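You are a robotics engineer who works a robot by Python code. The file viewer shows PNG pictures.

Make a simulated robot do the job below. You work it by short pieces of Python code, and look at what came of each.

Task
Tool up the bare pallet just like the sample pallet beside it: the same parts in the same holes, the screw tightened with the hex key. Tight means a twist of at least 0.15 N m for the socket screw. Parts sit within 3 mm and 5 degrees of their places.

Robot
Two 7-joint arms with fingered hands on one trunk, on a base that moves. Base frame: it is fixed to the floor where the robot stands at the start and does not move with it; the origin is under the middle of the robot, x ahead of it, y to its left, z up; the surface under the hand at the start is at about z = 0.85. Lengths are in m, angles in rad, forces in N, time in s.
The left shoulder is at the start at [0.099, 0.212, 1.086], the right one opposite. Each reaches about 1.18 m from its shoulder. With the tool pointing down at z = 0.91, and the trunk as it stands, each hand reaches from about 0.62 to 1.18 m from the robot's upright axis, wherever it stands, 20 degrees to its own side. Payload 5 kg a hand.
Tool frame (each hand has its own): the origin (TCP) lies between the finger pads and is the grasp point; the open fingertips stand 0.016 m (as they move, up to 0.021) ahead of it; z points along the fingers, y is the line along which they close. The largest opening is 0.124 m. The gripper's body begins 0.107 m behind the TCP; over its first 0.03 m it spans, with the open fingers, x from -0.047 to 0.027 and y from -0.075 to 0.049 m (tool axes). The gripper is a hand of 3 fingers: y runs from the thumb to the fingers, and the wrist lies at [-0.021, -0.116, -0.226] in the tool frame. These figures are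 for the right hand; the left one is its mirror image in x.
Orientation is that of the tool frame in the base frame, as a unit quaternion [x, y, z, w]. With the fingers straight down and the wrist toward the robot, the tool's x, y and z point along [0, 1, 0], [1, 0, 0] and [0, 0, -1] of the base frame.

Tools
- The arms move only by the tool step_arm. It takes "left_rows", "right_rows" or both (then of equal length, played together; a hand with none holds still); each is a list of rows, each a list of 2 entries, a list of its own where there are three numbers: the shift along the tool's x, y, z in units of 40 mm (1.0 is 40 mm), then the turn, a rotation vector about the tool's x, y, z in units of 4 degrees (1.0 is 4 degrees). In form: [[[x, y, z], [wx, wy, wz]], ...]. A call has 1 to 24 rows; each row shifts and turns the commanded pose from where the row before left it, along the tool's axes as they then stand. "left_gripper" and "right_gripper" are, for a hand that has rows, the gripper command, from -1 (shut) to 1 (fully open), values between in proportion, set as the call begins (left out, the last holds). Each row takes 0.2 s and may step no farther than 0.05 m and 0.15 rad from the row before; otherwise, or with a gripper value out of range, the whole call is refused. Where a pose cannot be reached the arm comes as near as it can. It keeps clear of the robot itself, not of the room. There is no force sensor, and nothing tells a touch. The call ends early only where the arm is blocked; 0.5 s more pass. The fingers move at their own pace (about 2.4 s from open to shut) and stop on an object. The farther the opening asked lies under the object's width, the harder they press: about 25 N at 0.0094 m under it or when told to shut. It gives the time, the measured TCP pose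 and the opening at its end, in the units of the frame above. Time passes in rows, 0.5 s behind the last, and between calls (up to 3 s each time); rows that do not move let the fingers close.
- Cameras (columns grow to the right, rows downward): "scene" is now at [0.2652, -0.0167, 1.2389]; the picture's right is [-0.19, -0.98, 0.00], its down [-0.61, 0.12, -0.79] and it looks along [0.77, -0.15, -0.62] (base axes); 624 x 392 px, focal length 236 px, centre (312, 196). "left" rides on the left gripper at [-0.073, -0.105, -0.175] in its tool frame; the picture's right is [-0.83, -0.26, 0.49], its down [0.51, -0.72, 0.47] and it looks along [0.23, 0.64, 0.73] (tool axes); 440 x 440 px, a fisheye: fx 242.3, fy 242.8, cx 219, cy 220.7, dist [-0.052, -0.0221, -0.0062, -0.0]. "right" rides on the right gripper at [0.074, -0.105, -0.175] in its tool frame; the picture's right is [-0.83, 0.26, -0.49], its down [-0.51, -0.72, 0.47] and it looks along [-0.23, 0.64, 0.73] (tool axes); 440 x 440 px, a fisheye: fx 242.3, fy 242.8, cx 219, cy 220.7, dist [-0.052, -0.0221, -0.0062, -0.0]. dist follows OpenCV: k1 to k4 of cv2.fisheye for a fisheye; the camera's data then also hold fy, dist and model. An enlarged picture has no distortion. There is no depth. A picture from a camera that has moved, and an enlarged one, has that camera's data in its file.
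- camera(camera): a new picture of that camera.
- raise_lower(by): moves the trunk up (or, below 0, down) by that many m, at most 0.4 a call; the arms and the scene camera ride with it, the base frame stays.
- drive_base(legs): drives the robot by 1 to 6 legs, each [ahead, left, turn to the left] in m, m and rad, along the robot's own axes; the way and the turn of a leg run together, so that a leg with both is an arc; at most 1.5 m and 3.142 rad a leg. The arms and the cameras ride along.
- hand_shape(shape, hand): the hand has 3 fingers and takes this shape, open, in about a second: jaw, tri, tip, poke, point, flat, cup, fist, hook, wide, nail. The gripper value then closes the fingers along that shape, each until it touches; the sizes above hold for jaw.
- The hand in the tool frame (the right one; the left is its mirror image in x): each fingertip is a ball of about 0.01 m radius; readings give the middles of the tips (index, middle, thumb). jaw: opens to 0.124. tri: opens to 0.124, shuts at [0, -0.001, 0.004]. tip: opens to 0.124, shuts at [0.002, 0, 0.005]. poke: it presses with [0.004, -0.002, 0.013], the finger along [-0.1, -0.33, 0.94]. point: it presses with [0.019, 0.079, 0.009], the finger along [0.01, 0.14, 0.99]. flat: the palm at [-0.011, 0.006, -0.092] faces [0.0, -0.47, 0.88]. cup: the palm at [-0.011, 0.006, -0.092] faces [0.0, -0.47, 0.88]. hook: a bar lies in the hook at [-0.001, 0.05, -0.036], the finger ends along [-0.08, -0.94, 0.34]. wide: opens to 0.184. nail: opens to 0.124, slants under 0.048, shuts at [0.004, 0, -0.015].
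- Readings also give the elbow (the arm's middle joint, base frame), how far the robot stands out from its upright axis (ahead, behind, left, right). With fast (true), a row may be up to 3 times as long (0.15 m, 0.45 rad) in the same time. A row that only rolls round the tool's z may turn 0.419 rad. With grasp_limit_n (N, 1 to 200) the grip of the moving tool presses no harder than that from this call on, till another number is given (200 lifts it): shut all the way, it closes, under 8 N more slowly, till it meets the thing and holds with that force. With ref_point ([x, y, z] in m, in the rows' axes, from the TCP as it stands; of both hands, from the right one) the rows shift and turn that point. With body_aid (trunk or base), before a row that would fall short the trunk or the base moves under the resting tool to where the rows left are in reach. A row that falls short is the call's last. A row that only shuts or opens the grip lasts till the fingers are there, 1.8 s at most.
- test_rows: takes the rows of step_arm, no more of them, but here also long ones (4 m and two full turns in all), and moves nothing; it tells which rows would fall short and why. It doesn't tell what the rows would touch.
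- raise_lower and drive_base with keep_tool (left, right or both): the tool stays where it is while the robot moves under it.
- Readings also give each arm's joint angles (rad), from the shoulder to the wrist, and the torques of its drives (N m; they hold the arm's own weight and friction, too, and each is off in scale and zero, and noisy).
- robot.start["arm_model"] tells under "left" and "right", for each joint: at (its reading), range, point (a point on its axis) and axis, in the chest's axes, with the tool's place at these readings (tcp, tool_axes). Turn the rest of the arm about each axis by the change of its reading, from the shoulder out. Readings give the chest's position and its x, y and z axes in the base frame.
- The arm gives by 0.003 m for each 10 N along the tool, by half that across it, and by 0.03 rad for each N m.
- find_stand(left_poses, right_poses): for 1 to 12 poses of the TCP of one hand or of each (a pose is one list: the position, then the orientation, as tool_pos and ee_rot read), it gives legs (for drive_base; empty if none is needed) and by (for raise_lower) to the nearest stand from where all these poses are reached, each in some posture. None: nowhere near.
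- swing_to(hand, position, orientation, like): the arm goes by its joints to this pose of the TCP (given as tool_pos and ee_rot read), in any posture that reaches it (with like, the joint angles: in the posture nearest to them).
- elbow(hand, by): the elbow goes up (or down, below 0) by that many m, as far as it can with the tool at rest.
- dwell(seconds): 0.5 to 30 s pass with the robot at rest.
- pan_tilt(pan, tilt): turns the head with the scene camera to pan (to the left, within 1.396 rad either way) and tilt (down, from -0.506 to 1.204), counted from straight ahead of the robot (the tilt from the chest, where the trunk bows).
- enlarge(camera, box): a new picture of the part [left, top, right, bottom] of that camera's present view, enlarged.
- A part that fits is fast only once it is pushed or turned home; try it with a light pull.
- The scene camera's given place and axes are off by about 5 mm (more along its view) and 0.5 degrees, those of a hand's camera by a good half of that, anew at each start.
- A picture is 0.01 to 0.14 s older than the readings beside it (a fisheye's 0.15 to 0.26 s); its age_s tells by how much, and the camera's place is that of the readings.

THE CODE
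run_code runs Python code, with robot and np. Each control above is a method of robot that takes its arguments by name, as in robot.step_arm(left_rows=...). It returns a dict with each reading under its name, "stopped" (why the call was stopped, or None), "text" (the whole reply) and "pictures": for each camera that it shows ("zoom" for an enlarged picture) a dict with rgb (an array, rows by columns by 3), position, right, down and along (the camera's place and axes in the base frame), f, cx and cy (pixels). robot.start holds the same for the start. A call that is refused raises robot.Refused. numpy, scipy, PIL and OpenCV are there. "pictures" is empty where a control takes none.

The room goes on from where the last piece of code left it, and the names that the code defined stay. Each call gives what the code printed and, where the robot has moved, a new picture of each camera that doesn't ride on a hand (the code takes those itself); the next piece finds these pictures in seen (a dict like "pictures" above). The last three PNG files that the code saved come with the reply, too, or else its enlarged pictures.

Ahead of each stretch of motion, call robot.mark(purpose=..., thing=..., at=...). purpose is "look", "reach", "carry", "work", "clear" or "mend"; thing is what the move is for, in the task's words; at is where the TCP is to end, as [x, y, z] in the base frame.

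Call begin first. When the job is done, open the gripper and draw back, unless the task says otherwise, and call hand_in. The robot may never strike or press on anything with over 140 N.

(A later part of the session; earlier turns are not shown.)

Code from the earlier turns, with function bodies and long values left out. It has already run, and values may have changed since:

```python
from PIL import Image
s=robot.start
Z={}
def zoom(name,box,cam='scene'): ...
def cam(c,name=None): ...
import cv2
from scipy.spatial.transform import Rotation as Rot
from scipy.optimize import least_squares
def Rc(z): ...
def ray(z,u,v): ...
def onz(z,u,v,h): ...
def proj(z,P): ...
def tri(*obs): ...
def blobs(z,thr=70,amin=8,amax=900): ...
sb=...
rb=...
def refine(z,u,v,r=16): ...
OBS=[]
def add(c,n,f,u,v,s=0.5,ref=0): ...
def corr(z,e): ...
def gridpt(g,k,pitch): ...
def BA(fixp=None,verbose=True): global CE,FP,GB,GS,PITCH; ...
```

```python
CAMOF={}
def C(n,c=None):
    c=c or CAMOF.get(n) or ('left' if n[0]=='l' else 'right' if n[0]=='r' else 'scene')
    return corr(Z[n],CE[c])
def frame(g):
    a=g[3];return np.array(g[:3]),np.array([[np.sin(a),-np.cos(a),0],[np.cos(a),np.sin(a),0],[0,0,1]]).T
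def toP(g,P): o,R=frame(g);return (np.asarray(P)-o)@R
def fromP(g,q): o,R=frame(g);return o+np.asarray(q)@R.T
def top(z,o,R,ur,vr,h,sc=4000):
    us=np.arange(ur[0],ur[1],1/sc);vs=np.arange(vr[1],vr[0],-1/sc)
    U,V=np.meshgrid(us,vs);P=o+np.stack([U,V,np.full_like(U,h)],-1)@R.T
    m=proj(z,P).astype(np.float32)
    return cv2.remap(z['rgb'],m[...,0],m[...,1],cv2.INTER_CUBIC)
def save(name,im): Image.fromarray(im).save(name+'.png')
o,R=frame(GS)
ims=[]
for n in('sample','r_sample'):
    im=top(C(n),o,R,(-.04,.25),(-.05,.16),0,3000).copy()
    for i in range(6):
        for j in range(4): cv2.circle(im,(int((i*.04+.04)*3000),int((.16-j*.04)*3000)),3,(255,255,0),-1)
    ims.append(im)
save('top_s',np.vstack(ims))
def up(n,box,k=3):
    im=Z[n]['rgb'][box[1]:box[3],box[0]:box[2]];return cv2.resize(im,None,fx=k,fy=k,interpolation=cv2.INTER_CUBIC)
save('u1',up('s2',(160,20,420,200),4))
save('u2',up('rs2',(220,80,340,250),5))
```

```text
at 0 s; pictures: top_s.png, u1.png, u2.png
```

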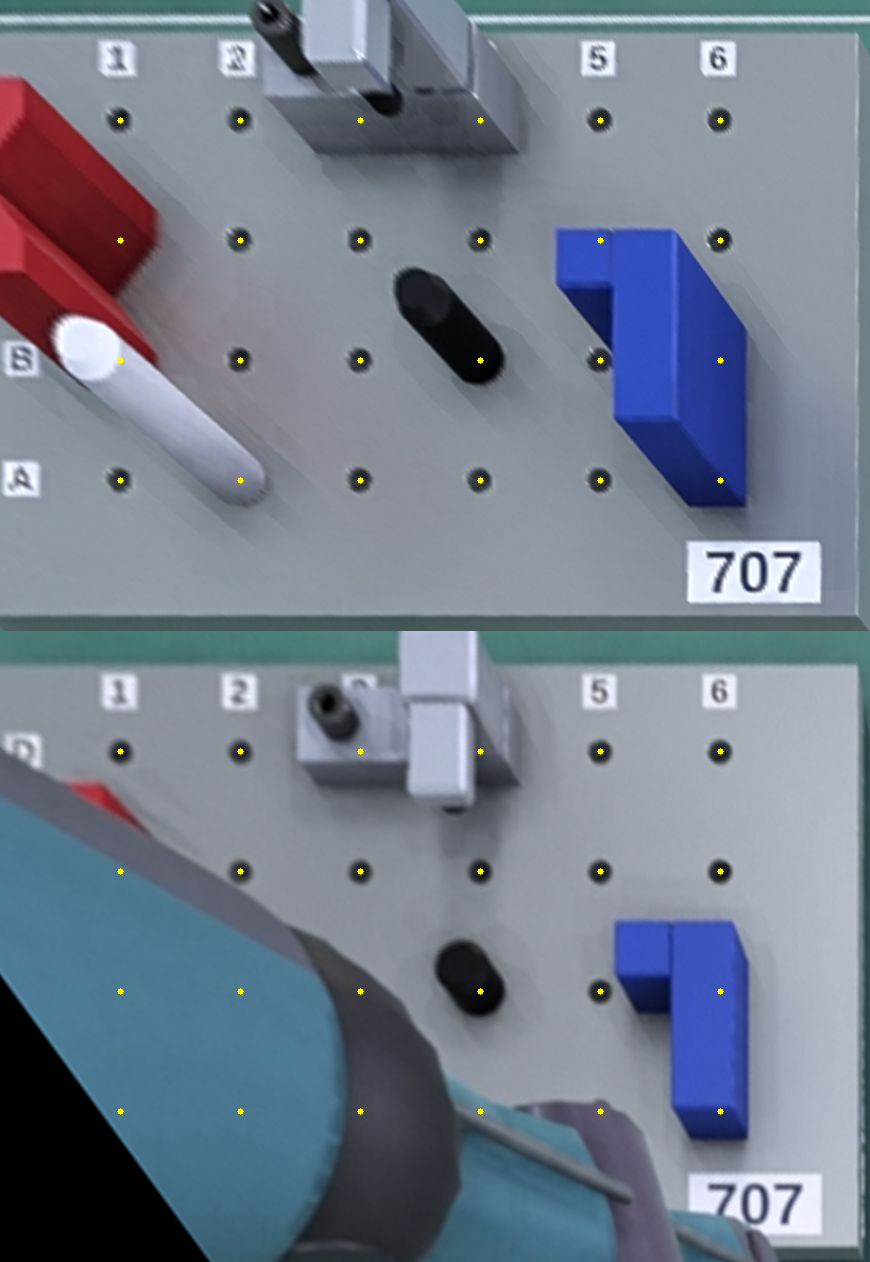

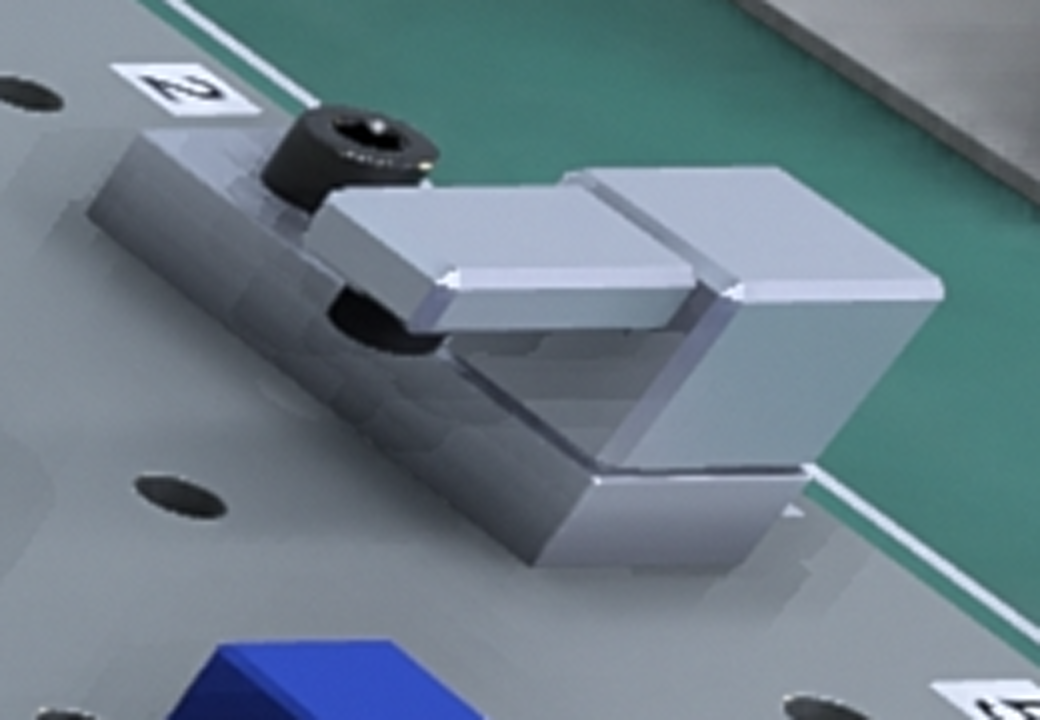

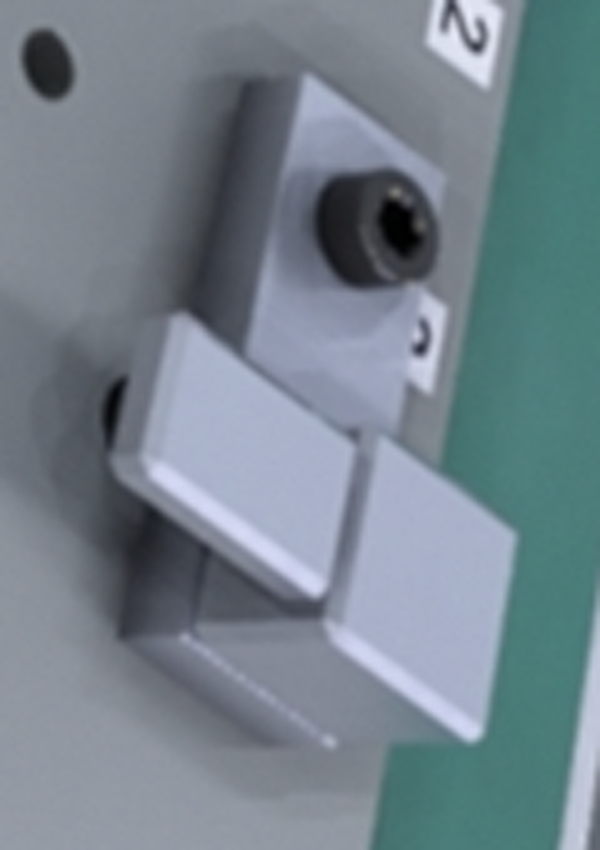

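```python
def height_at(z,u,v,xy):
    o,d=ray(z,u,v);t=((np.asarray(xy[:2])-o[:2])@d[:2])/(d[:2]@d[:2]);P=o+t*d;return P[2],np.linalg.norm(P[:2]-xy[:2])
for nm,k,uv in(('white','A2',(218.5,110.5)),('black','B4',(400,239))):
    h,e=height_at(C('s1'),*uv,gridpt(GS,k,.04));print(nm,h-GS[2],e)
def T(*o): return tri(*[(C(n),u,v) for n,u,v in o])
def TS(nm,*o): P,e=T(*o);print(nm,toP(GS,P)*1000,e)
f=lambda u,v:('s2',160+(u+.5)/4-.5,20+(v+.5)/4-.5)
g=lambda u,v:('rs2',220+(u+.5)/5-.5,80+(v+.5)/5-.5)
TS('screwtop',f(368,135),g(400,225))
TS('base top far-left',f(143,131),g(303,75))
TS('base bot far-left',f(87,213),g(246,82))
TS('base top near-left',f(597,480),g(185,637))
TS('base bot near-left',f(532,566),g(120,637))
TS('base top near-right',f(810,474),g(333,742))
TS('tower near-left',f(735,288),g(333,622))
TS('tower near-right',f(938,282),g(485,728))
TS('tower far-right',f(780,167),g(516,538))
TS('arm near-left',f(450,272),g(156,465))
TS('arm far-left',f(340,188),g(188,316))
TS('blue a',('s2',144.5,212),('rs2',48.5,199.5))
TS('blue b',('s2',176.5,243),('rs2',33,239))
TS('blue c',('s2',329,240),('rs2',146.5,303.5))
TS('blue d',('s2',257,180.5),('rs2',145,207))
TS('blue e',('s2',215.5,181),('rs2',121.5,207.5))
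for nm,uv in dict(r1=(337,134),r2=(246,134),r3=(263,121)).items(): print(nm,toP(GS,onz(C('s1'),*uv,GS[2]))*1000)
for h in(.018,.02,.022,.025):
  print(h,[ (toP(GS,onz(C('s1'),*uv,GS[2]+h))[:2]*1000).round(1) for uv in((215.5,65),(334,64),(364.5,88),(245.5,89),(288,75))])
d=FP['tc1']-FP['tc2'];GT=np.r_[FP['th1'],np.arctan2(d[1],d[0])];print(GT)
o,R=frame(GT);ims=[]
for n,h in(('tray',0),('tray',0.02),('l_tray',0.02)):
    ims.append(top(C(n),o,R,(-.27,.04),(-.04,.15),h,2500))
save('top_t',np.vstack(ims))
```

```text
white 0.030255300755606673 0.0005429879143397061
black 0.01358146506142377 0.0008031390794837873
screwtop [ 79.6999 120.1132  19.747 ] [0.0, 0.0]
base top far-left [ 67.0172 107.5871  12.359 ] [0.0001, 0.0001]
base bot far-left [ 65.786  108.7594   0.3303] [0.0001, 0.0001]
base top near-left [133.3992 108.759   11.5289] [0.0, 0.0]
base bot near-left [133.1079 109.0452  -0.0378] [0.0, 0.0]
base top near-right [133.5582 131.3561  12.0181] [0.0002, 0.0002]
tower near-left [132.3502 108.9834  35.2616] [0.0002, 0.0002]
tower near-right [131.7611 131.6082  35.1489] [0.0001, 0.0001]
tower far-right [111.8917 130.4434  36.2937] [0.0001, 0.0001]
arm near-left [129.6408  81.1139  35.7794] [0.0004, 0.0004]
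arm far-left [113.4462  81.3852  35.5348] [0.0, 0.0]
blue a [198.9116 -21.3518  29.2758] [0.0017, 0.0017]
blue b [216.6872 -21.5993  29.0859] [0.0015, 0.0015]
blue c [209.002   49.8148  21.5123] [0.0003, 0.0003]
blue d [178.0049  33.9993  28.0736] [0.0055, 0.0055]
blue e [183.2268  16.7299  30.9011] [0.0018, 0.0018]
r1 [12.6726 89.6282  0.    ]
r2 [11.54   44.2469  0.    ]
r3 [-0.4416 60.2834  0.    ]
0.018 [array([-25.2,  42.3]), array([-24.8, 103.6]), array([ -0.5, 102.9]), array([-0.9, 43. ]), array([-14.2,  72.9])]
0.02 [array([-21.6,  39.2]), array([-21.2, 100.1]), array([ 3. , 99.5]), array([ 2.5, 40. ]), array([-10.7,  69.7])]
0.022 [array([-17.9,  36.1]), array([-17.6,  96.7]), array([ 6.4, 96.1]), array([ 6. , 36.9]), array([-7.1, 66.4])]
0.025 [array([-12.5,  31.5]), array([-12.2,  91.6]), array([11.6, 91. ]), array([11.2, 32.3]), array([-1.8, 61.5])]
[ 0.6342  0.0909  0.8722 -0.1561]
at 0 s; pictures: top_t.png
```

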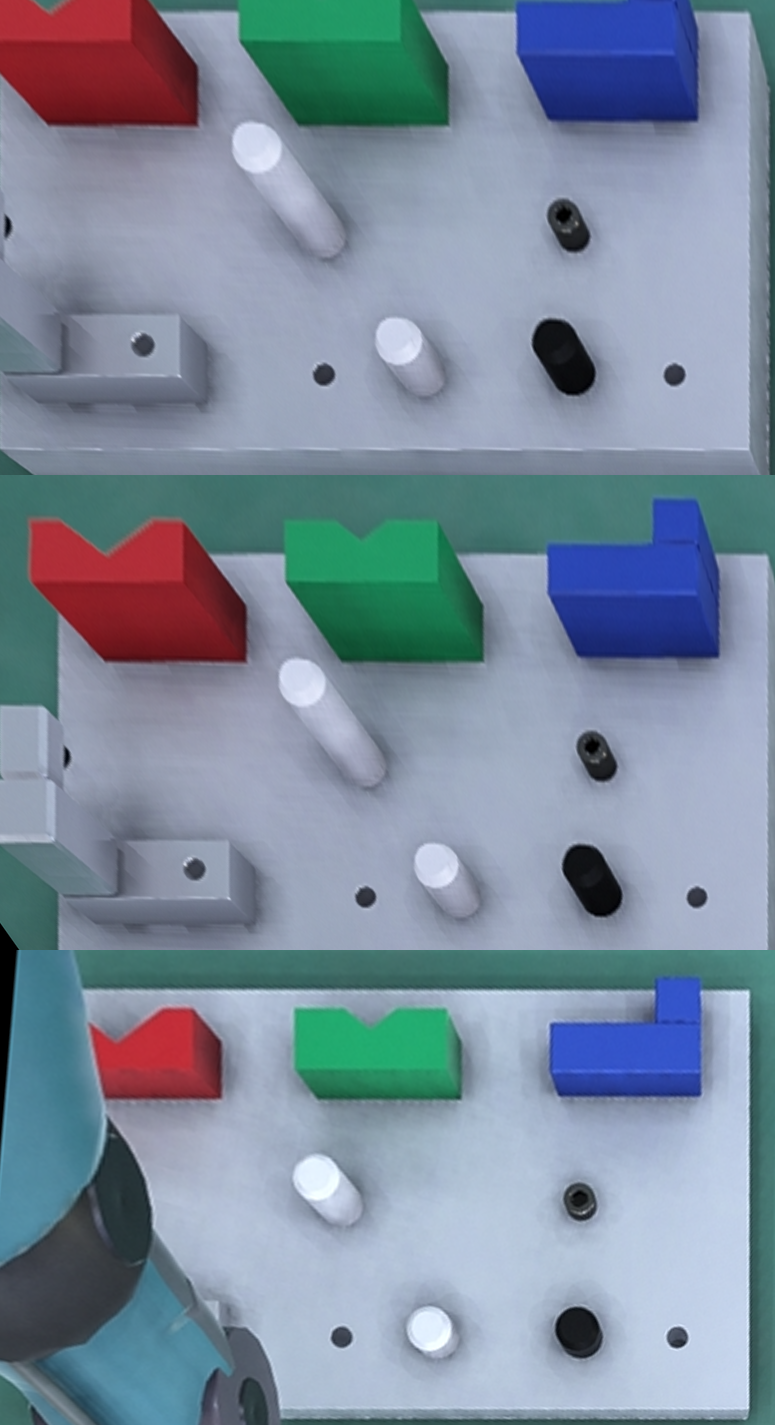

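```python
def prism(poly,z0,z1):
    n=len(poly);E=[]
    for i in range(n):
        a,b=poly[i],poly[(i+1)%n]
        E+=[((*a,z0),(*b,z0)),((*a,z1),(*b,z1))]
        if n<14: E.append(((*a,z0),(*a,z1)))
    return E
def box(x0,x1,y0,y1,z0,z1): return prism([(x0,y0),(x1,y0),(x1,y1),(x0,y1)],z0,z1)
def cyl(x,y,r,z0,z1): return prism([(x+r*np.cos(t),y+r*np.sin(t)) for t in np.linspace(0,2*np.pi,24,endpoint=False)],z0,z1)
# part frames (mm): as they lie on the tray (x=u,y=v), origin between the pegs / at the peg, z=0 underside
M={'red':prism([(-30,-12),(30,-12),(30,12),(18,12),(0,-1),(-18,12),(-30,12)],0,25),
 'blue':prism([(-30,-9),(30,-9),(30,27),(12,27),(12,9),(-30,9)],0,22),
 'pin':cyl(0,0,9,0,30),'black':cyl(0,0,9,0,14),'screw':cyl(0,0,6.5,0,8),
 'clamp':box(-53.5,13.5,-11,11,0,12)+box(-53.5,-31,-11,11,12,36)+box(-51,-33,11,40,28,36)+cyl(0,0,4.3,12,12)}
TP={'red':(-220,111),'blue':(-20,111),'pin':(-140,55),'black':(-40,0),'screw':(-40,55),'clamp':(-200,0)}
SP={'red':((0,60),-90),'blue':((200,20),90),'pin':((40,0),0),'black':((120,40),0),'screw':((80,120),0),'clamp':((80,120),180)}
def Rz(a): return Rot.from_euler('z',a).as_matrix()
def draw(z,items,k=2,crop=None,col=(255,255,0)):
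    im=cv2.resize(z['rgb'],None,fx=k,fy=k,interpolation=cv2.INTER_CUBIC)
    for E,o,R in items:
        for a,b in E:
            p=(proj(z,o+np.array([a,b])/1000@R.T)+.5)*k-.5
            if np.abs(p).max()<1e4: cv2.line(im,tuple((p[0]*16).astype(int).tolist()),tuple((p[1]*16).astype(int).tolist()),col,1,cv2.LINE_AA,4)
    if crop: im=im[crop[1]*k:crop[3]*k,crop[0]*k:crop[2]*k]
    return im
def trayitems(): return [(M[k],fromP(GT,np.r_[TP[k],0]/1000),frame(GT)[1]) for k in M]
def palitems(G): return [(M[k],fromP(G,np.r_[SP[k][0],12 if k=='screw' else 0]/1000),frame(G)[1]@Rz(np.radians(SP[k][1]))) for k in M]
save('o1',np.vstack([draw(C('t1'),trayitems()),draw(C('t2'),trayitems())]))
save('o2',np.vstack([draw(C('s1'),palitems(GS)),draw(C('s2'),palitems(GS))]))
save('o3',np.hstack([draw(C('lt2'),trayitems()),draw(C('lt3'),trayitems())]))
AM=robot.start['arm_model']
def fk(h,q,full=False):
    m=AM[h];R=np.eye(3);t=np.zeros(3);ax=[];pt=[]
    for i in range(7):
        a=R@np.array(m['axis'][i]);a/=np.linalg.norm(a);p=R@np.array(m['point'][i])+t
        ax.append(a);pt.append(p)
        v=a*(q[i]-m['at'][i]);Ri=cv2.Rodrigues(v)[0]
        R=Ri@R;t=Ri@(t-p)+p
    P=R@np.array(m['tcp'])+t;Rt=R@np.array(m['tool_axes']).T
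    return (P,Rt,np.array(ax),np.array(pt)) if full else (P,Rt)
CH=(np.array(s['chest position']),np.array(s['chest axes']).T)
for h in('left','right'):
    P,Rt,ax,pt=fk(h,s[h+'_joint angles'],True);print(CH[0]+CH[1]@P,s[h+'_tool_pos']);print(CH[1]@Rt);print((pt-P)@Rt,ax@Rt)
```

```text
[0.6187 0.1644 1.1706] [0.6172, 0.1649, 1.1716]
[[-0.0019  1.      0.0005]
 [ 1.      0.0018  0.0002]
 [ 0.0003  0.0005 -1.    ]]
[[-0.0363 -0.5187  0.0836]
 [ 0.0475 -0.5185  0.0836]
 [ 0.1504 -0.4186  0.0782]
 [ 0.3718 -0.1676  0.0405]
 [ 0.2678 -0.1302 -0.0545]
 [ 0.0213 -0.1158 -0.2256]
 [ 0.0214 -0.0827 -0.1817]] [[-1.     -0.0018 -0.0002]
 [ 0.0004 -0.0546 -0.9985]
 [-0.7167 -0.6963  0.0378]
 [-0.4668  0.5193  0.7159]
 [ 0.8204 -0.048   0.5697]
 [-0.4213 -0.7243  0.5458]
 [ 0.     -0.6018 -0.7986]]
[ 0.6141 -0.3873  1.1354] [0.6137, -0.3879, 1.1363]
[[-0.0001  1.     -0.0008]
 [ 1.      0.     -0.0013]
 [-0.0013 -0.0008 -1.    ]]
[[ 0.2587 -0.5139  0.0487]
 [ 0.175  -0.5139  0.0488]
 [ 0.0436 -0.4603  0.0704]
 [-0.2575 -0.3112  0.0944]
 [-0.1993 -0.2326 -0.0137]
 [-0.0213 -0.1157 -0.2255]
 [-0.0214 -0.0827 -0.1816]] [[-1.     -0.      0.0013]
 [ 0.0012 -0.37    0.929 ]
 [-0.9154  0.3736  0.15  ]
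 [-0.3723 -0.644  -0.6683]
 [ 0.5928  0.3891 -0.7052]
 [ 0.7784 -0.5013  0.3778]
 [-0.      0.6018  0.7986]]
at 0 s; pictures: o1.png, o2.png, o3.png
```

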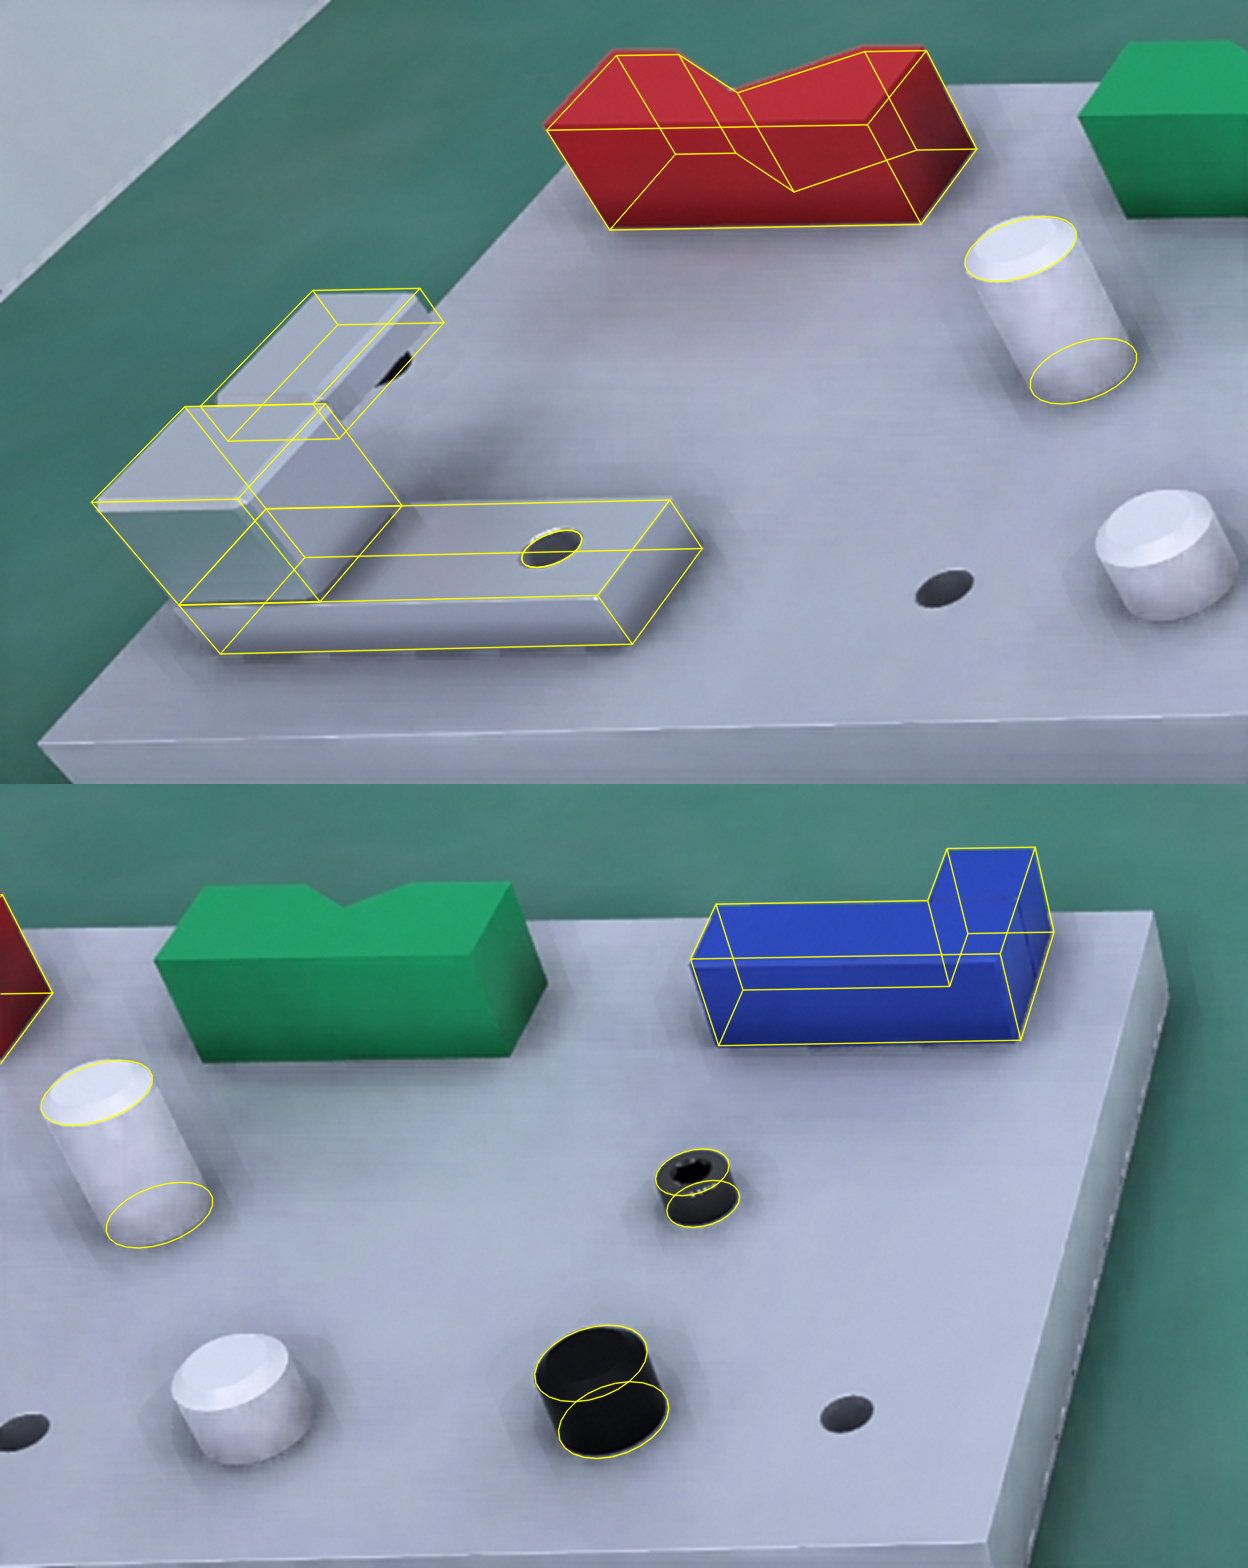

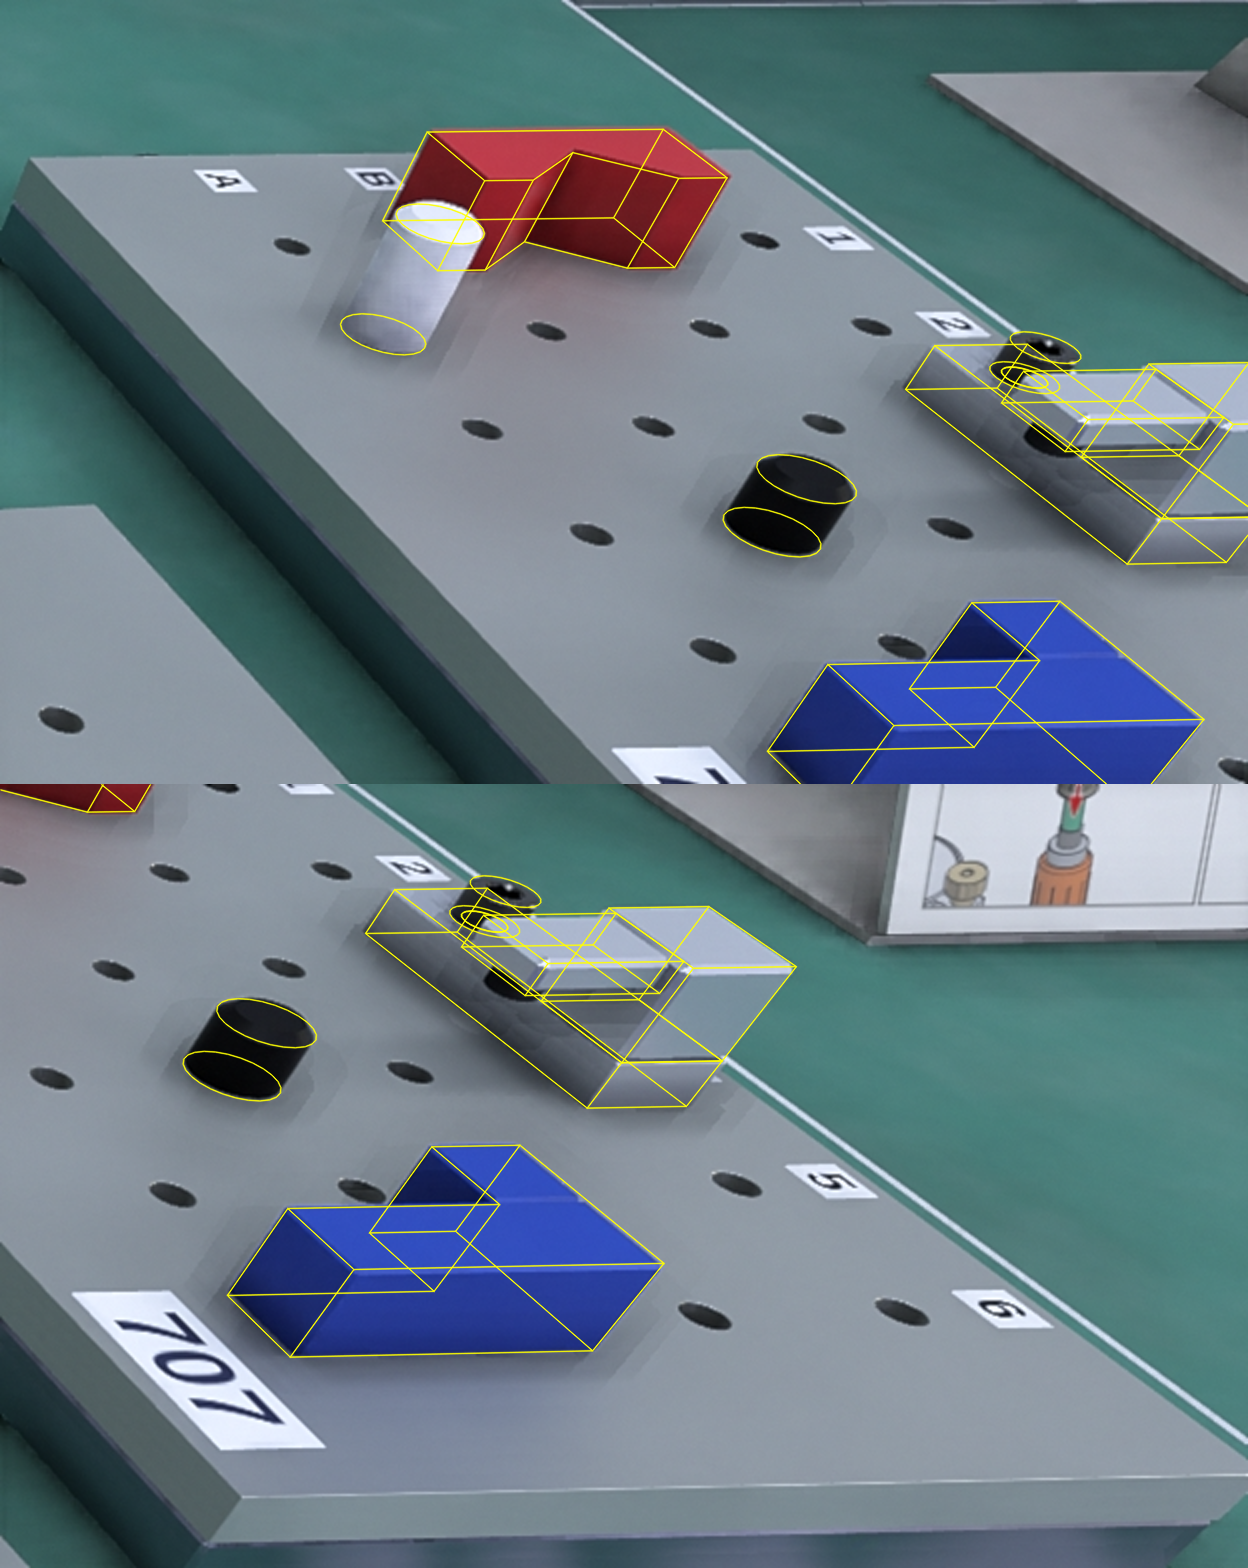

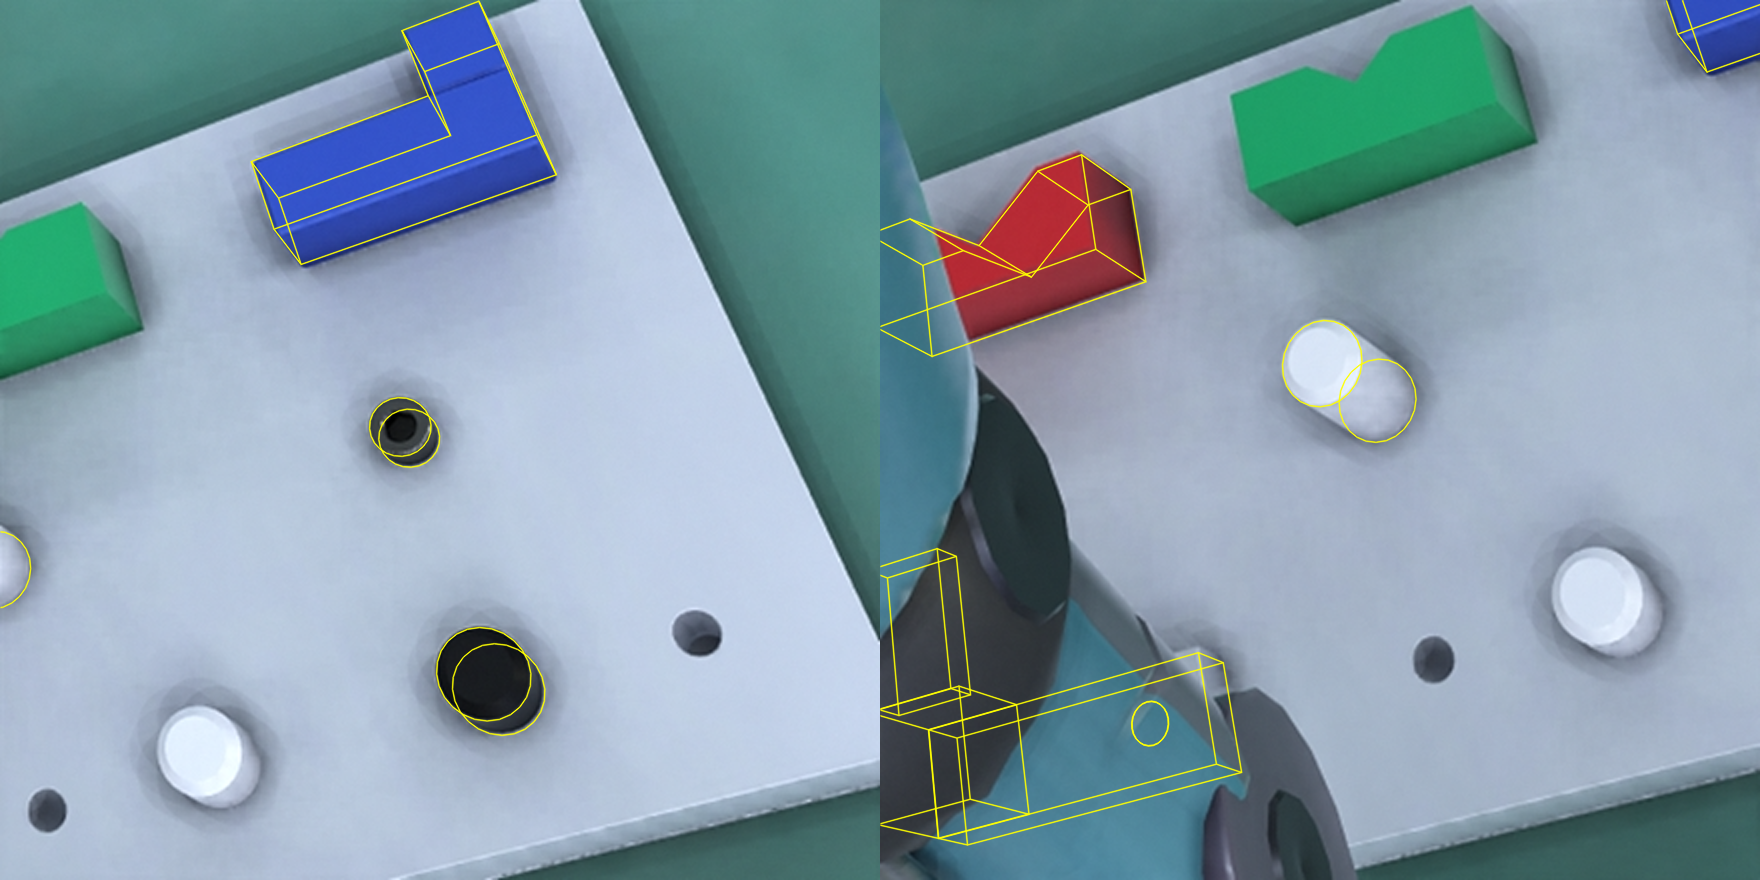

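```python
def Rtool(psi,tilt=0):
    # psi heading of tool y; tilt: tool z leans forward (toward heading)
    R0=np.array([[0,1,0],[1,0,0],[0,0,-1.]]).T
    return Rz(np.radians(psi))@Rot.from_euler('y',-tilt,degrees=True).as_matrix()@R0
def axrot(a,q):
    a=np.asarray(a);K=np.array([[0,-a[2],a[1]],[a[2],0,-a[0]],[-a[1],a[0],0]])
    q=np.asarray(q)[...,None,None]
    return np.eye(3)+np.sin(q)*K+(1-np.cos(q))*(K@K)
def wrap(a): return (a+np.pi)%(2*np.pi)-np.pi
def sub3(w1,w2,w3,R):
    # R=R(w1,a)R(w2,b)R(w3,c), batched; returns two solutions
    p=w3;q=R@w3;d=w1@w2
    al=(d*(w2@p)-q@w1)/(d*d-1);be=(d*(q@w1)-w2@p)/(d*d-1);n=np.cross(w1,w2)
    g2=(1-al**2-be**2-2*al*be*d)/(n@n);g=np.sqrt(np.maximum(g2,0));out=[]
    def ang(w,u,v):
        u=u-np.outer(u@w,w);v=v-np.outer(v@w,w);return np.arctan2(np.cross(u,v)@w,(u*v).sum(-1))
    for sg in(1,-1):
        c=np.outer(al,w1)+np.outer(be,w2)+sg*np.outer(g,n)
        b=ang(w2,np.tile(p,(len(c),1)),c);a=ang(w1,c,q)
        R3=np.swapaxes(axrot(w1,a)@axrot(w2,b),1,2)@R
        e=np.cross(w3,[0.3,0.5,0.8]);e/=np.linalg.norm(e)
        cc=ang(w3,np.tile(e,(len(c),1)),R3@e);out.append(np.stack([a,b,cc],1))
    return out
PH=np.radians(np.arange(-180,180,4))
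def iks(h,P,Rt,ch):
    m=AM[h];ax=np.array(m['axis']);ax/=np.linalg.norm(ax,axis=1)[:,None];pt=np.array(m['point']);at=np.array(m['at']);rg=np.array(m['range'])
    Pc=(np.asarray(P)-ch[0])@ch[1];Rw=ch[1].T@Rt@np.array(m['tool_axes'])
    S=pt[1];W0=pt[5];W=Pc+Rw@(W0-np.array(m['tcp']));L=np.linalg.norm(W-S)
    q4=np.linspace(rg[3,0]+0.3,rg[3,1]+.3,200);Ws=pt[3]+axrot(ax[3],q4-at[3])@(W0-pt[3]);Ls=np.linalg.norm(Ws-S,axis=1)
    if L>Ls.max() or L<Ls.min(): return None
    i0=Ls.argmax();q=np.interp(L,Ls[i0:][::-1],q4[i0:][::-1]);R4=axrot(ax[3],q-at[3]);w=pt[3]+R4@(W0-pt[3])-S
    n=(W-S)/L;Ra=Rot.align_vectors([n],[w/np.linalg.norm(w)])[0].as_matrix()
    Rs=axrot(n,PH)@Ra;el=(S+Rs@(pt[3]-S))@ch[1].T+ch[0]
    R567=np.swapaxes(Rs@R4,1,2)@Rw;Q=[];E=[]
    for a in sub3(ax[0],ax[1],ax[2],Rs):
        for b in sub3(ax[4],ax[5],ax[6],R567):
            qq=np.c_[a+at[:3],np.full(len(a),q),b+at[4:]];mid=rg.mean(1);Q.append(wrap(qq-mid)+mid);E.append(el)
    Q=np.vstack(Q);E=np.vstack(E);mg=np.minimum(Q-rg[:,0],rg[:,1]-Q).min(1)
    return Q,E,mg
def best(h,P,Rt,ch,branch=True):
    r=iks(h,P,Rt,ch)
    if r is None: return -9,None,None
    Q,E,mg=r;sg=1 if h=='left' else -1
    ok=(E[:,2]>0.97)&(np.sign(Q[:,5])==np.sign(AM[h]['at'][5]) if branch else True)&(Q[:,1]>0)&(sg*((E-ch[0])@ch[1])[:,1]>0.05)
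    if not ok.any(): return -9,None,None
    i=np.argmax(np.where(ok,mg,-9));return mg[i],Q[i],E[i]
print(best('right',s['right_tool_pos'],Rtool(0),CH))
def yawr(h,P,ch,tilt=0,th=0.08,branch=True):
    return ''.join('#' if best(h,P,Rtool(p,tilt),ch,branch)[0]>th else '.' for p in range(-180,180,15))
print(' '*22,''.join('|' if p%90==0 else ' ' for p in range(-180,180,15)))
for dx,dy,dz in((0,0,0),(0,0,.15),(-.1,0,.15),(0,0,.28),(-.1,0,.28)):
    ch=(CH[0]+[dx,dy,dz],CH[1]);print(dx,dy,dz)
    for nm,P in(('clamp',fromP(GT,[-.22,0,.02])),('red',fromP(GT,[-.22,.111,.02])),('blue',fromP(GT,[-.02,.111,.02])),('black',fromP(GT,[-.04,0,.02])),('B1',fromP(GB,[0,.06,.02])),('D3',fromP(GB,[.1,.12,.02])),('A6',fromP(GB,[.2,.02,.02]))):
        print('%8s'%nm,'L',yawr('left',P,ch),' R',yawr('right',P,ch))
```

```text
(np.float64(0.4161584216492229), array([ 0.7356,  2.1061,  0.2297,  2.0971, -1.324 ,  1.0376, -2.4752]), array([ 0.1087, -0.6197,  1.34  ]))
                       |     |     |     |     
0 0 0
   clamp L ####################..##  R .............####.###...
     red L #####################..#  R .............#######....
    blue L ####################..##  R ##....##################
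   black L ###################..###  R ####...##########.######
      B1 L ###############.........  R ########################
      D3 L ....########............  R ########################
      A6 L ........................  R ########################
0 0 0.15
   clamp L ####################..##  R .............########...
     red L #####################..#  R .............######.....
    blue L ####################.###  R ##....##################
   black L ##################..####  R ####...#################
      B1 L .##############.........  R ########################
      D3 L ....########............  R ########################
      A6 L ........................  R ########################
-0.1 0 0.15
   clamp L #####################..#  R ..............#####.....
     red L .#####################..  R ...............#........
    blue L #####################..#  R .......###############..
   black L ###################..###  R #.......################
      B1 L ..#############.........  R ########################
      D3 L ......#####.............  R ########################
      A6 L ........................  R ########################
0 0 0.28
   clamp L ####################..##  R .............#######....
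     red L #####################..#  R .............######.....
    blue L ###################...##  R #.....##################
   black L ##################..####  R ###....#################
      B1 L .##############.........  R ########################
      D3 L .....######.............  R ########################
      A6 L ........................  R ########################
-0.1 0 0.28
   clamp L #####################..#  R ..............####......
     red L ....###################.  R ........................
    blue L #####################..#  R ........#############...
   black L ###################...##  R ........################
      B1 L ...############.........  R ########################
      D3 L .......###..............  R ########################
      A6 L ........................  R ########################
at 0 s; pictures: none, as the robot has not moved
```

```python
for nm,o in dict(longend=[('key',186.5,195),('lk',89.5,291.5),('rk',123.5,167)],shorttip=[('key',383,162),('lk',241.5,189.5),('rk',316,263.5)],
  railfar=[('key',228,148.5),('lk',86.5,229.5),('rk',229,158)],railfar2=[('key',211,148.5),('lk',74,235),('rk',217,151)],
  blocknear=[('key',421,213),('lk',312.5,224),('rk',288,322)],platenear=[('key',430,233),('lk',319,231.5),('rk',294,334)],platefar=[('key',181,166),('lk',49.5,256.5),('rk',193,145)]).items():
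    print(nm,*T(*o))
d=FP['kc2']-FP['kc1'];print(np.arctan2(d[1],d[0])-np.pi/2)
GK=np.r_[FP['kdot'][:2],0.8654,-0.165]
o,R=frame(GK)
ims=[top(C(n),o,R,(-.07,.08),(-.03,.06),0,6000) for n in('key','lk','rk')]
save('top_k',np.vstack(ims))
for h in('left','right'):
    z=Z[h+'0'];Rt=Rot.from_quat(s[h+'_ee_rot']).as_matrix()
    print((z['position']-s[h+'_tool_pos'])@Rt,(Rt.T@Rc(z)).T)
```

```text
longend [ 0.8247 -0.0563  0.8669] [0.0004, 0.0005, 0.0003]
shorttip [ 0.8361 -0.1536  0.8654] [0.0009, 0.0004, 0.0009]
railfar [ 0.8691 -0.0816  0.8622] [0.0003, 0.0005, 0.0007]
railfar2 [ 0.87  -0.074  0.862] [0.0006, 0.0003, 0.0003]
blocknear [ 0.7968 -0.1635  0.8611] [0.0009, 0.0001, 0.0009]
platenear [ 0.7972 -0.1677  0.8505] [0.0007, 0.0004, 0.0008]
platefar [ 0.8728 -0.0585  0.8518] [0.0004, 0.0003, 0.0002]
-0.17243036456416005
[-0.0747 -0.1059 -0.1732] [[-0.8308 -0.2625  0.491 ]
 [ 0.5075 -0.7193  0.4743]
 [ 0.2287  0.6432  0.7308]]
[ 0.0731 -0.1056 -0.1743] [[-0.8304  0.2597 -0.493 ]
 [-0.506  -0.722   0.4719]
 [-0.2334  0.6414  0.7309]]
at 0 s; pictures: top_k.png
```

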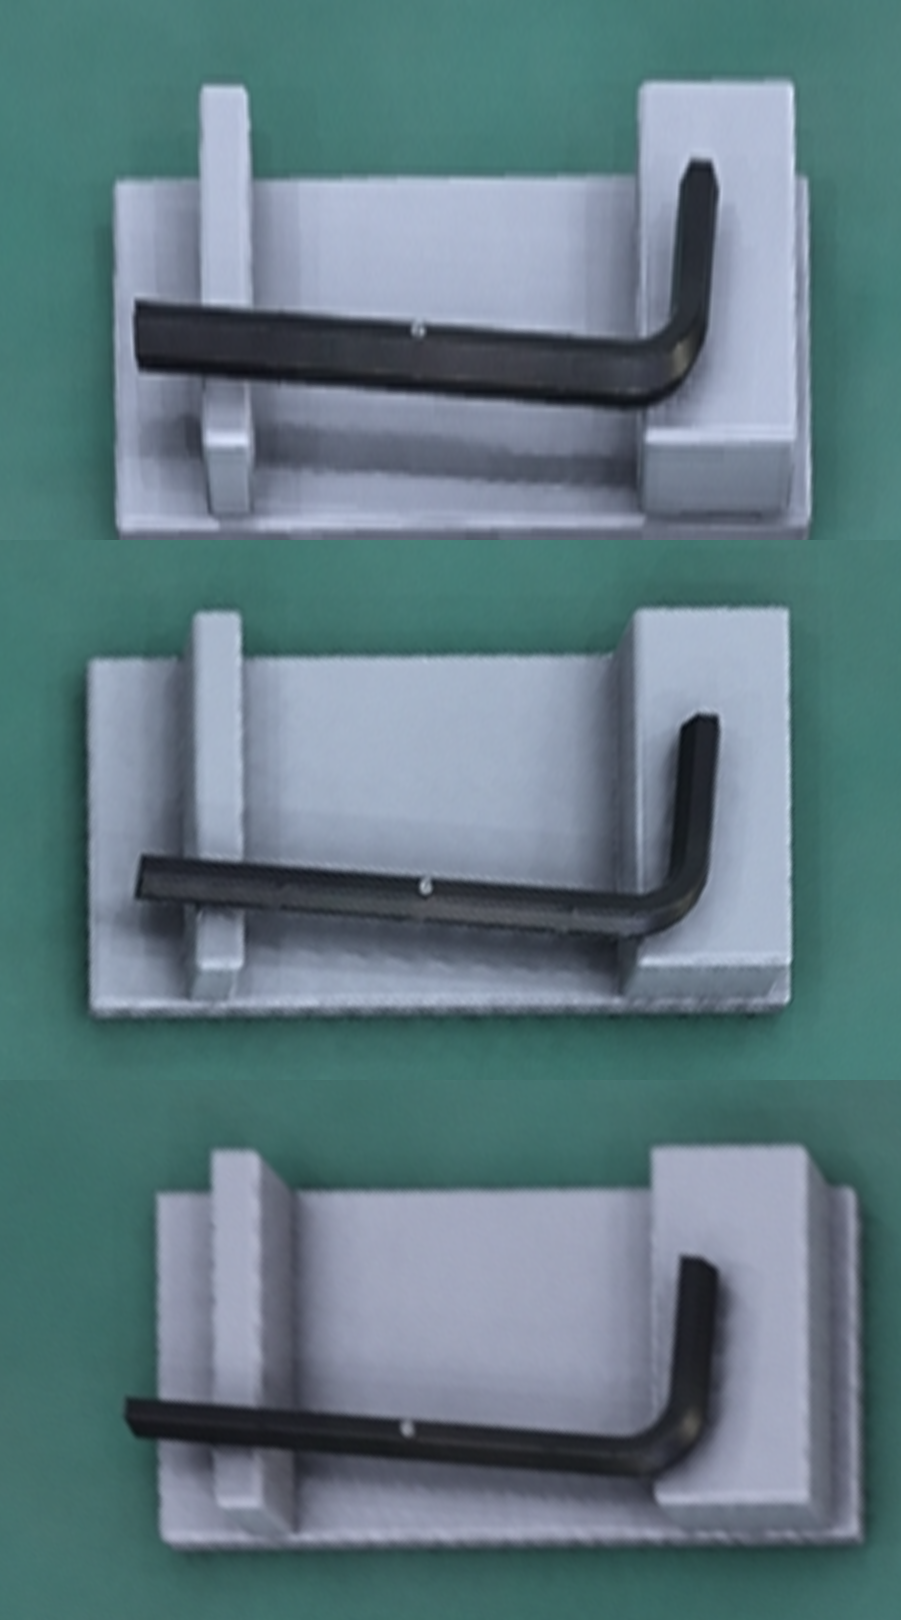

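```python
from scipy.spatial.transform import Slerp
LAST=dict(s)
def rd(h,r=None):
    r=r or LAST
    return np.array(r[h+'_tool_pos']),Rot.from_quat(r[h+'_ee_rot']).as_matrix()
CMD={h:rd(h) for h in('left','right')}
def gv(w): return float(np.clip(2*w/0.124-1,-1,1))
def rv(R): return Rot.from_matrix(R).as_rotvec()
def dense(p0,wps,blend):
    P=[p0[0]]+[np.asarray(w[0],float) for w in wps];Rs=[p0[1]]+[w[1] for w in wps]
    sl=Slerp(np.arange(len(P)),Rot.from_matrix(Rs));P=np.array(P)
    L=np.linalg.norm(np.diff(P,axis=0),axis=1)+1e-9
    t=np.linspace(0,len(P)-1,200*(len(P)-1)+1)
    X=np.stack([np.interp(t,np.arange(len(P)),P[:,i]) for i in range(3)],1)
    for k in range(1,len(P)-1):
        fa=min(.45,blend/L[k-1]);fb=min(.45,blend/L[k])
        if fa<=0 or fb<=0: continue
        A=P[k]+(P[k-1]-P[k])*fa;B=P[k]+(P[k+1]-P[k])*fb
        m=(t>k-fa)&(t<k+fb);u=np.where(t[m]<k,.5*(t[m]-k+fa)/fa,.5+.5*(t[m]-k)/fb)[:,None]
        X[m]=(1-u)**2*A+2*u*(1-u)*P[k]+u*u*B
    return X,sl(t)
def plan(h,wps,v=0.042,w=0.13,blend=0.03,ease=True,n=None,p0=None):
    X,Rr=dense(p0 or CMD[h],wps,blend)
    c=np.r_[0,np.cumsum(np.maximum(np.linalg.norm(np.diff(X,axis=0),axis=1)/v,(Rr[:-1].inv()*Rr[1:]).magnitude()/w)+1e-12)]
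    T=c[-1]
    if ease and T>1.5:
        N=n or int(np.ceil(T+1.5));st=np.ones(N);st[0]=.5;st[-1]=.3;st[-2]=.7 if N>2 else st[-2]
    else:
        N=n or max(1,int(np.ceil(T-1e-6)));st=np.ones(N)
    tt=np.cumsum(st)/st.sum()*T
    Xs=np.stack([np.interp(tt,c,X[:,i]) for i in range(3)],1);Rs=Slerp(c,Rr)(np.clip(tt,0,T)).as_matrix()
    return list(zip(Xs,Rs))
def torows(p0,poses):
    rows=[];P,R=p0
    for P2,R2 in poses:
        rows.append([((P2-P)@R/0.04).tolist(),(rv(R.T@R2)/np.radians(4)).tolist()]);P,R=P2,R2
    return rows
LOG=[]
def rep(h):
    P,R=rd(h);print(h,'t',LAST['time_s'],'pos',P,'err mm',((P-CMD[h][0])*1000).round(1),'rot err deg',np.degrees(rv(R@CMD[h][1].T)).round(2),'w',LAST[h+'_grip_width'],'stop',LAST['stopped'])
    print('  tips',LAST[h+'_fingertips'],'q',LAST[h+'_joint angles'],'tau',LAST[h+'_joint torques'],'elb',LAST[h+'_elbow'],'chest',LAST['chest position'])
def play(poses,g={},quiet=False,**kw):
    global LAST
    n=len(next(iter(poses.values())))
    for i in range(0,n,24):
        a={}
        for h,ps in poses.items():
            a[h+'_rows']=torows(CMD[h],ps[i:i+24])
            if i==0 and g.get(h) is not None: a[h+'_gripper']=g[h]
        r=robot.step_arm(**a,**kw);LAST=r
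        for h,ps in poses.items(): CMD[h]=ps[i:i+24][-1]
        LOG.append((dict(CMD),{k:v for k,v in r.items() if k not in('pictures','text')}))
        if r['stopped']: print('STOPPED',r['stopped']);break
    if not quiet:
        for h in poses: rep(h)
    return r
def go(h,wps,g=None,quiet=False,v=0.042,w=0.13,blend=0.03,ease=True,n=None,**kw):
    return play({h:plan(h,wps,v,w,blend,ease,n)},{h:g},quiet,**kw)
def test(h,wps,**kw):
    ps=plan(h,wps,**kw)
    if len(ps)>24: ps=[ps[i] for i in np.linspace(0,len(ps)-1,24).round().astype(int)]
    r=robot.test_rows(**{h+'_rows':torows(CMD[h],ps)});print(r['text'][:900]);return r
def tp(u,v,z): return fromP(GT,np.array([u,v,z])/1000)
def bp(u,v,z): return fromP(GB,np.array([u,v,z])/1000)
Rp=Rtool(-20)
pin=tp(-140,55,0)
tgt=pin+Rp@[-0.004,-0.002,0]+[0,0,0.075]
r=test('left',[(tgt+[0,0,.05],Rp),(tgt,Rp),(tgt-[0,0,.05],Rp),(tgt,Rp),(bp(40,0,75),Rp),(bp(40,0,25),Rp)])
print({k:v for k,v in r.items() if k!='text'})
```

```text
every row is in reach
left fingertips at the last pose, as now bent (base frame): [[0.626, -0.279, 0.897], [0.634, -0.256, 0.896], [0.494, -0.222, 0.899]]
{'stopped': None, 'every row is in reach': '', 'left fingertips at the last pose, as now bent (base frame)': [[0.626, -0.279, 0.897], [0.634, -0.256, 0.896], [0.494, -0.222, 0.899]], 'pictures': {}}
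at 0 s; pictures: scene
```

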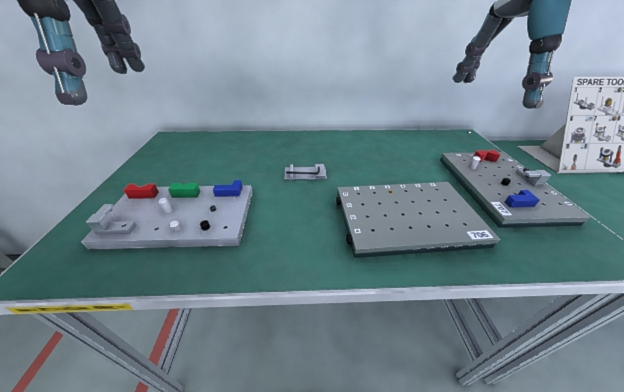

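```python
robot.mark(purpose='reach',thing='tall white pin',at=(pin+[0,0,.022]).tolist())
r=go('left',[(tgt+[0,0,.05],Rp),(tgt,Rp)],g=gv(0.036))
z=cam('left','l1')
P,R=rd('left');print((z['position']-P)@R,(R.T@Rc(z)).T)
print({k:v for k,v in r['pictures']['scene'].items() if k!='rgb'},r['robot x, y, heading'],r['chest axes'])
save('l1',cv2.resize(z['rgb'],None,fx=2,fy=2,interpolation=cv2.INTER_CUBIC))
```

```text
left t 2.1 pos [0.7088 0.2171 0.9437] err mm [ 1.8 -0.5 -3.5] rot err deg [-0.19 -0.13  0.05] w 0.0366 stop None
  tips [[-0.0084, 0.0261, 0.0051], [0.0163, 0.0276, 0.0059], [0.0002, -0.0303, 0.0033]] q [1.899, 1.054, -1.012, 2.108, 1.201, -1.375, 0.641] tau [31.18, 6.59, 18.38, -0.66, -0.69, 1.07, -0.03] elb [0.3524, 0.6141, 1.0257] chest [0.0828, -0.0002, 1.1001]
[-0.0736 -0.1051 -0.1753] [[-0.8277 -0.2623  0.496 ]
 [ 0.509  -0.7227  0.4675]
 [ 0.2358  0.6394  0.7318]]
Traceback (most recent call last):
  File "code17", line 6, in <module>
    print({k:v for k,v in r['pictures']['scene'].items() if k!='rgb'},r['robot x, y, heading'],r['chest axes'])
                          ~~~~~~~~~~~~~^^^^^^^^^
KeyError: 'scene'
at 2 s; pictures: scene, l1.png
```

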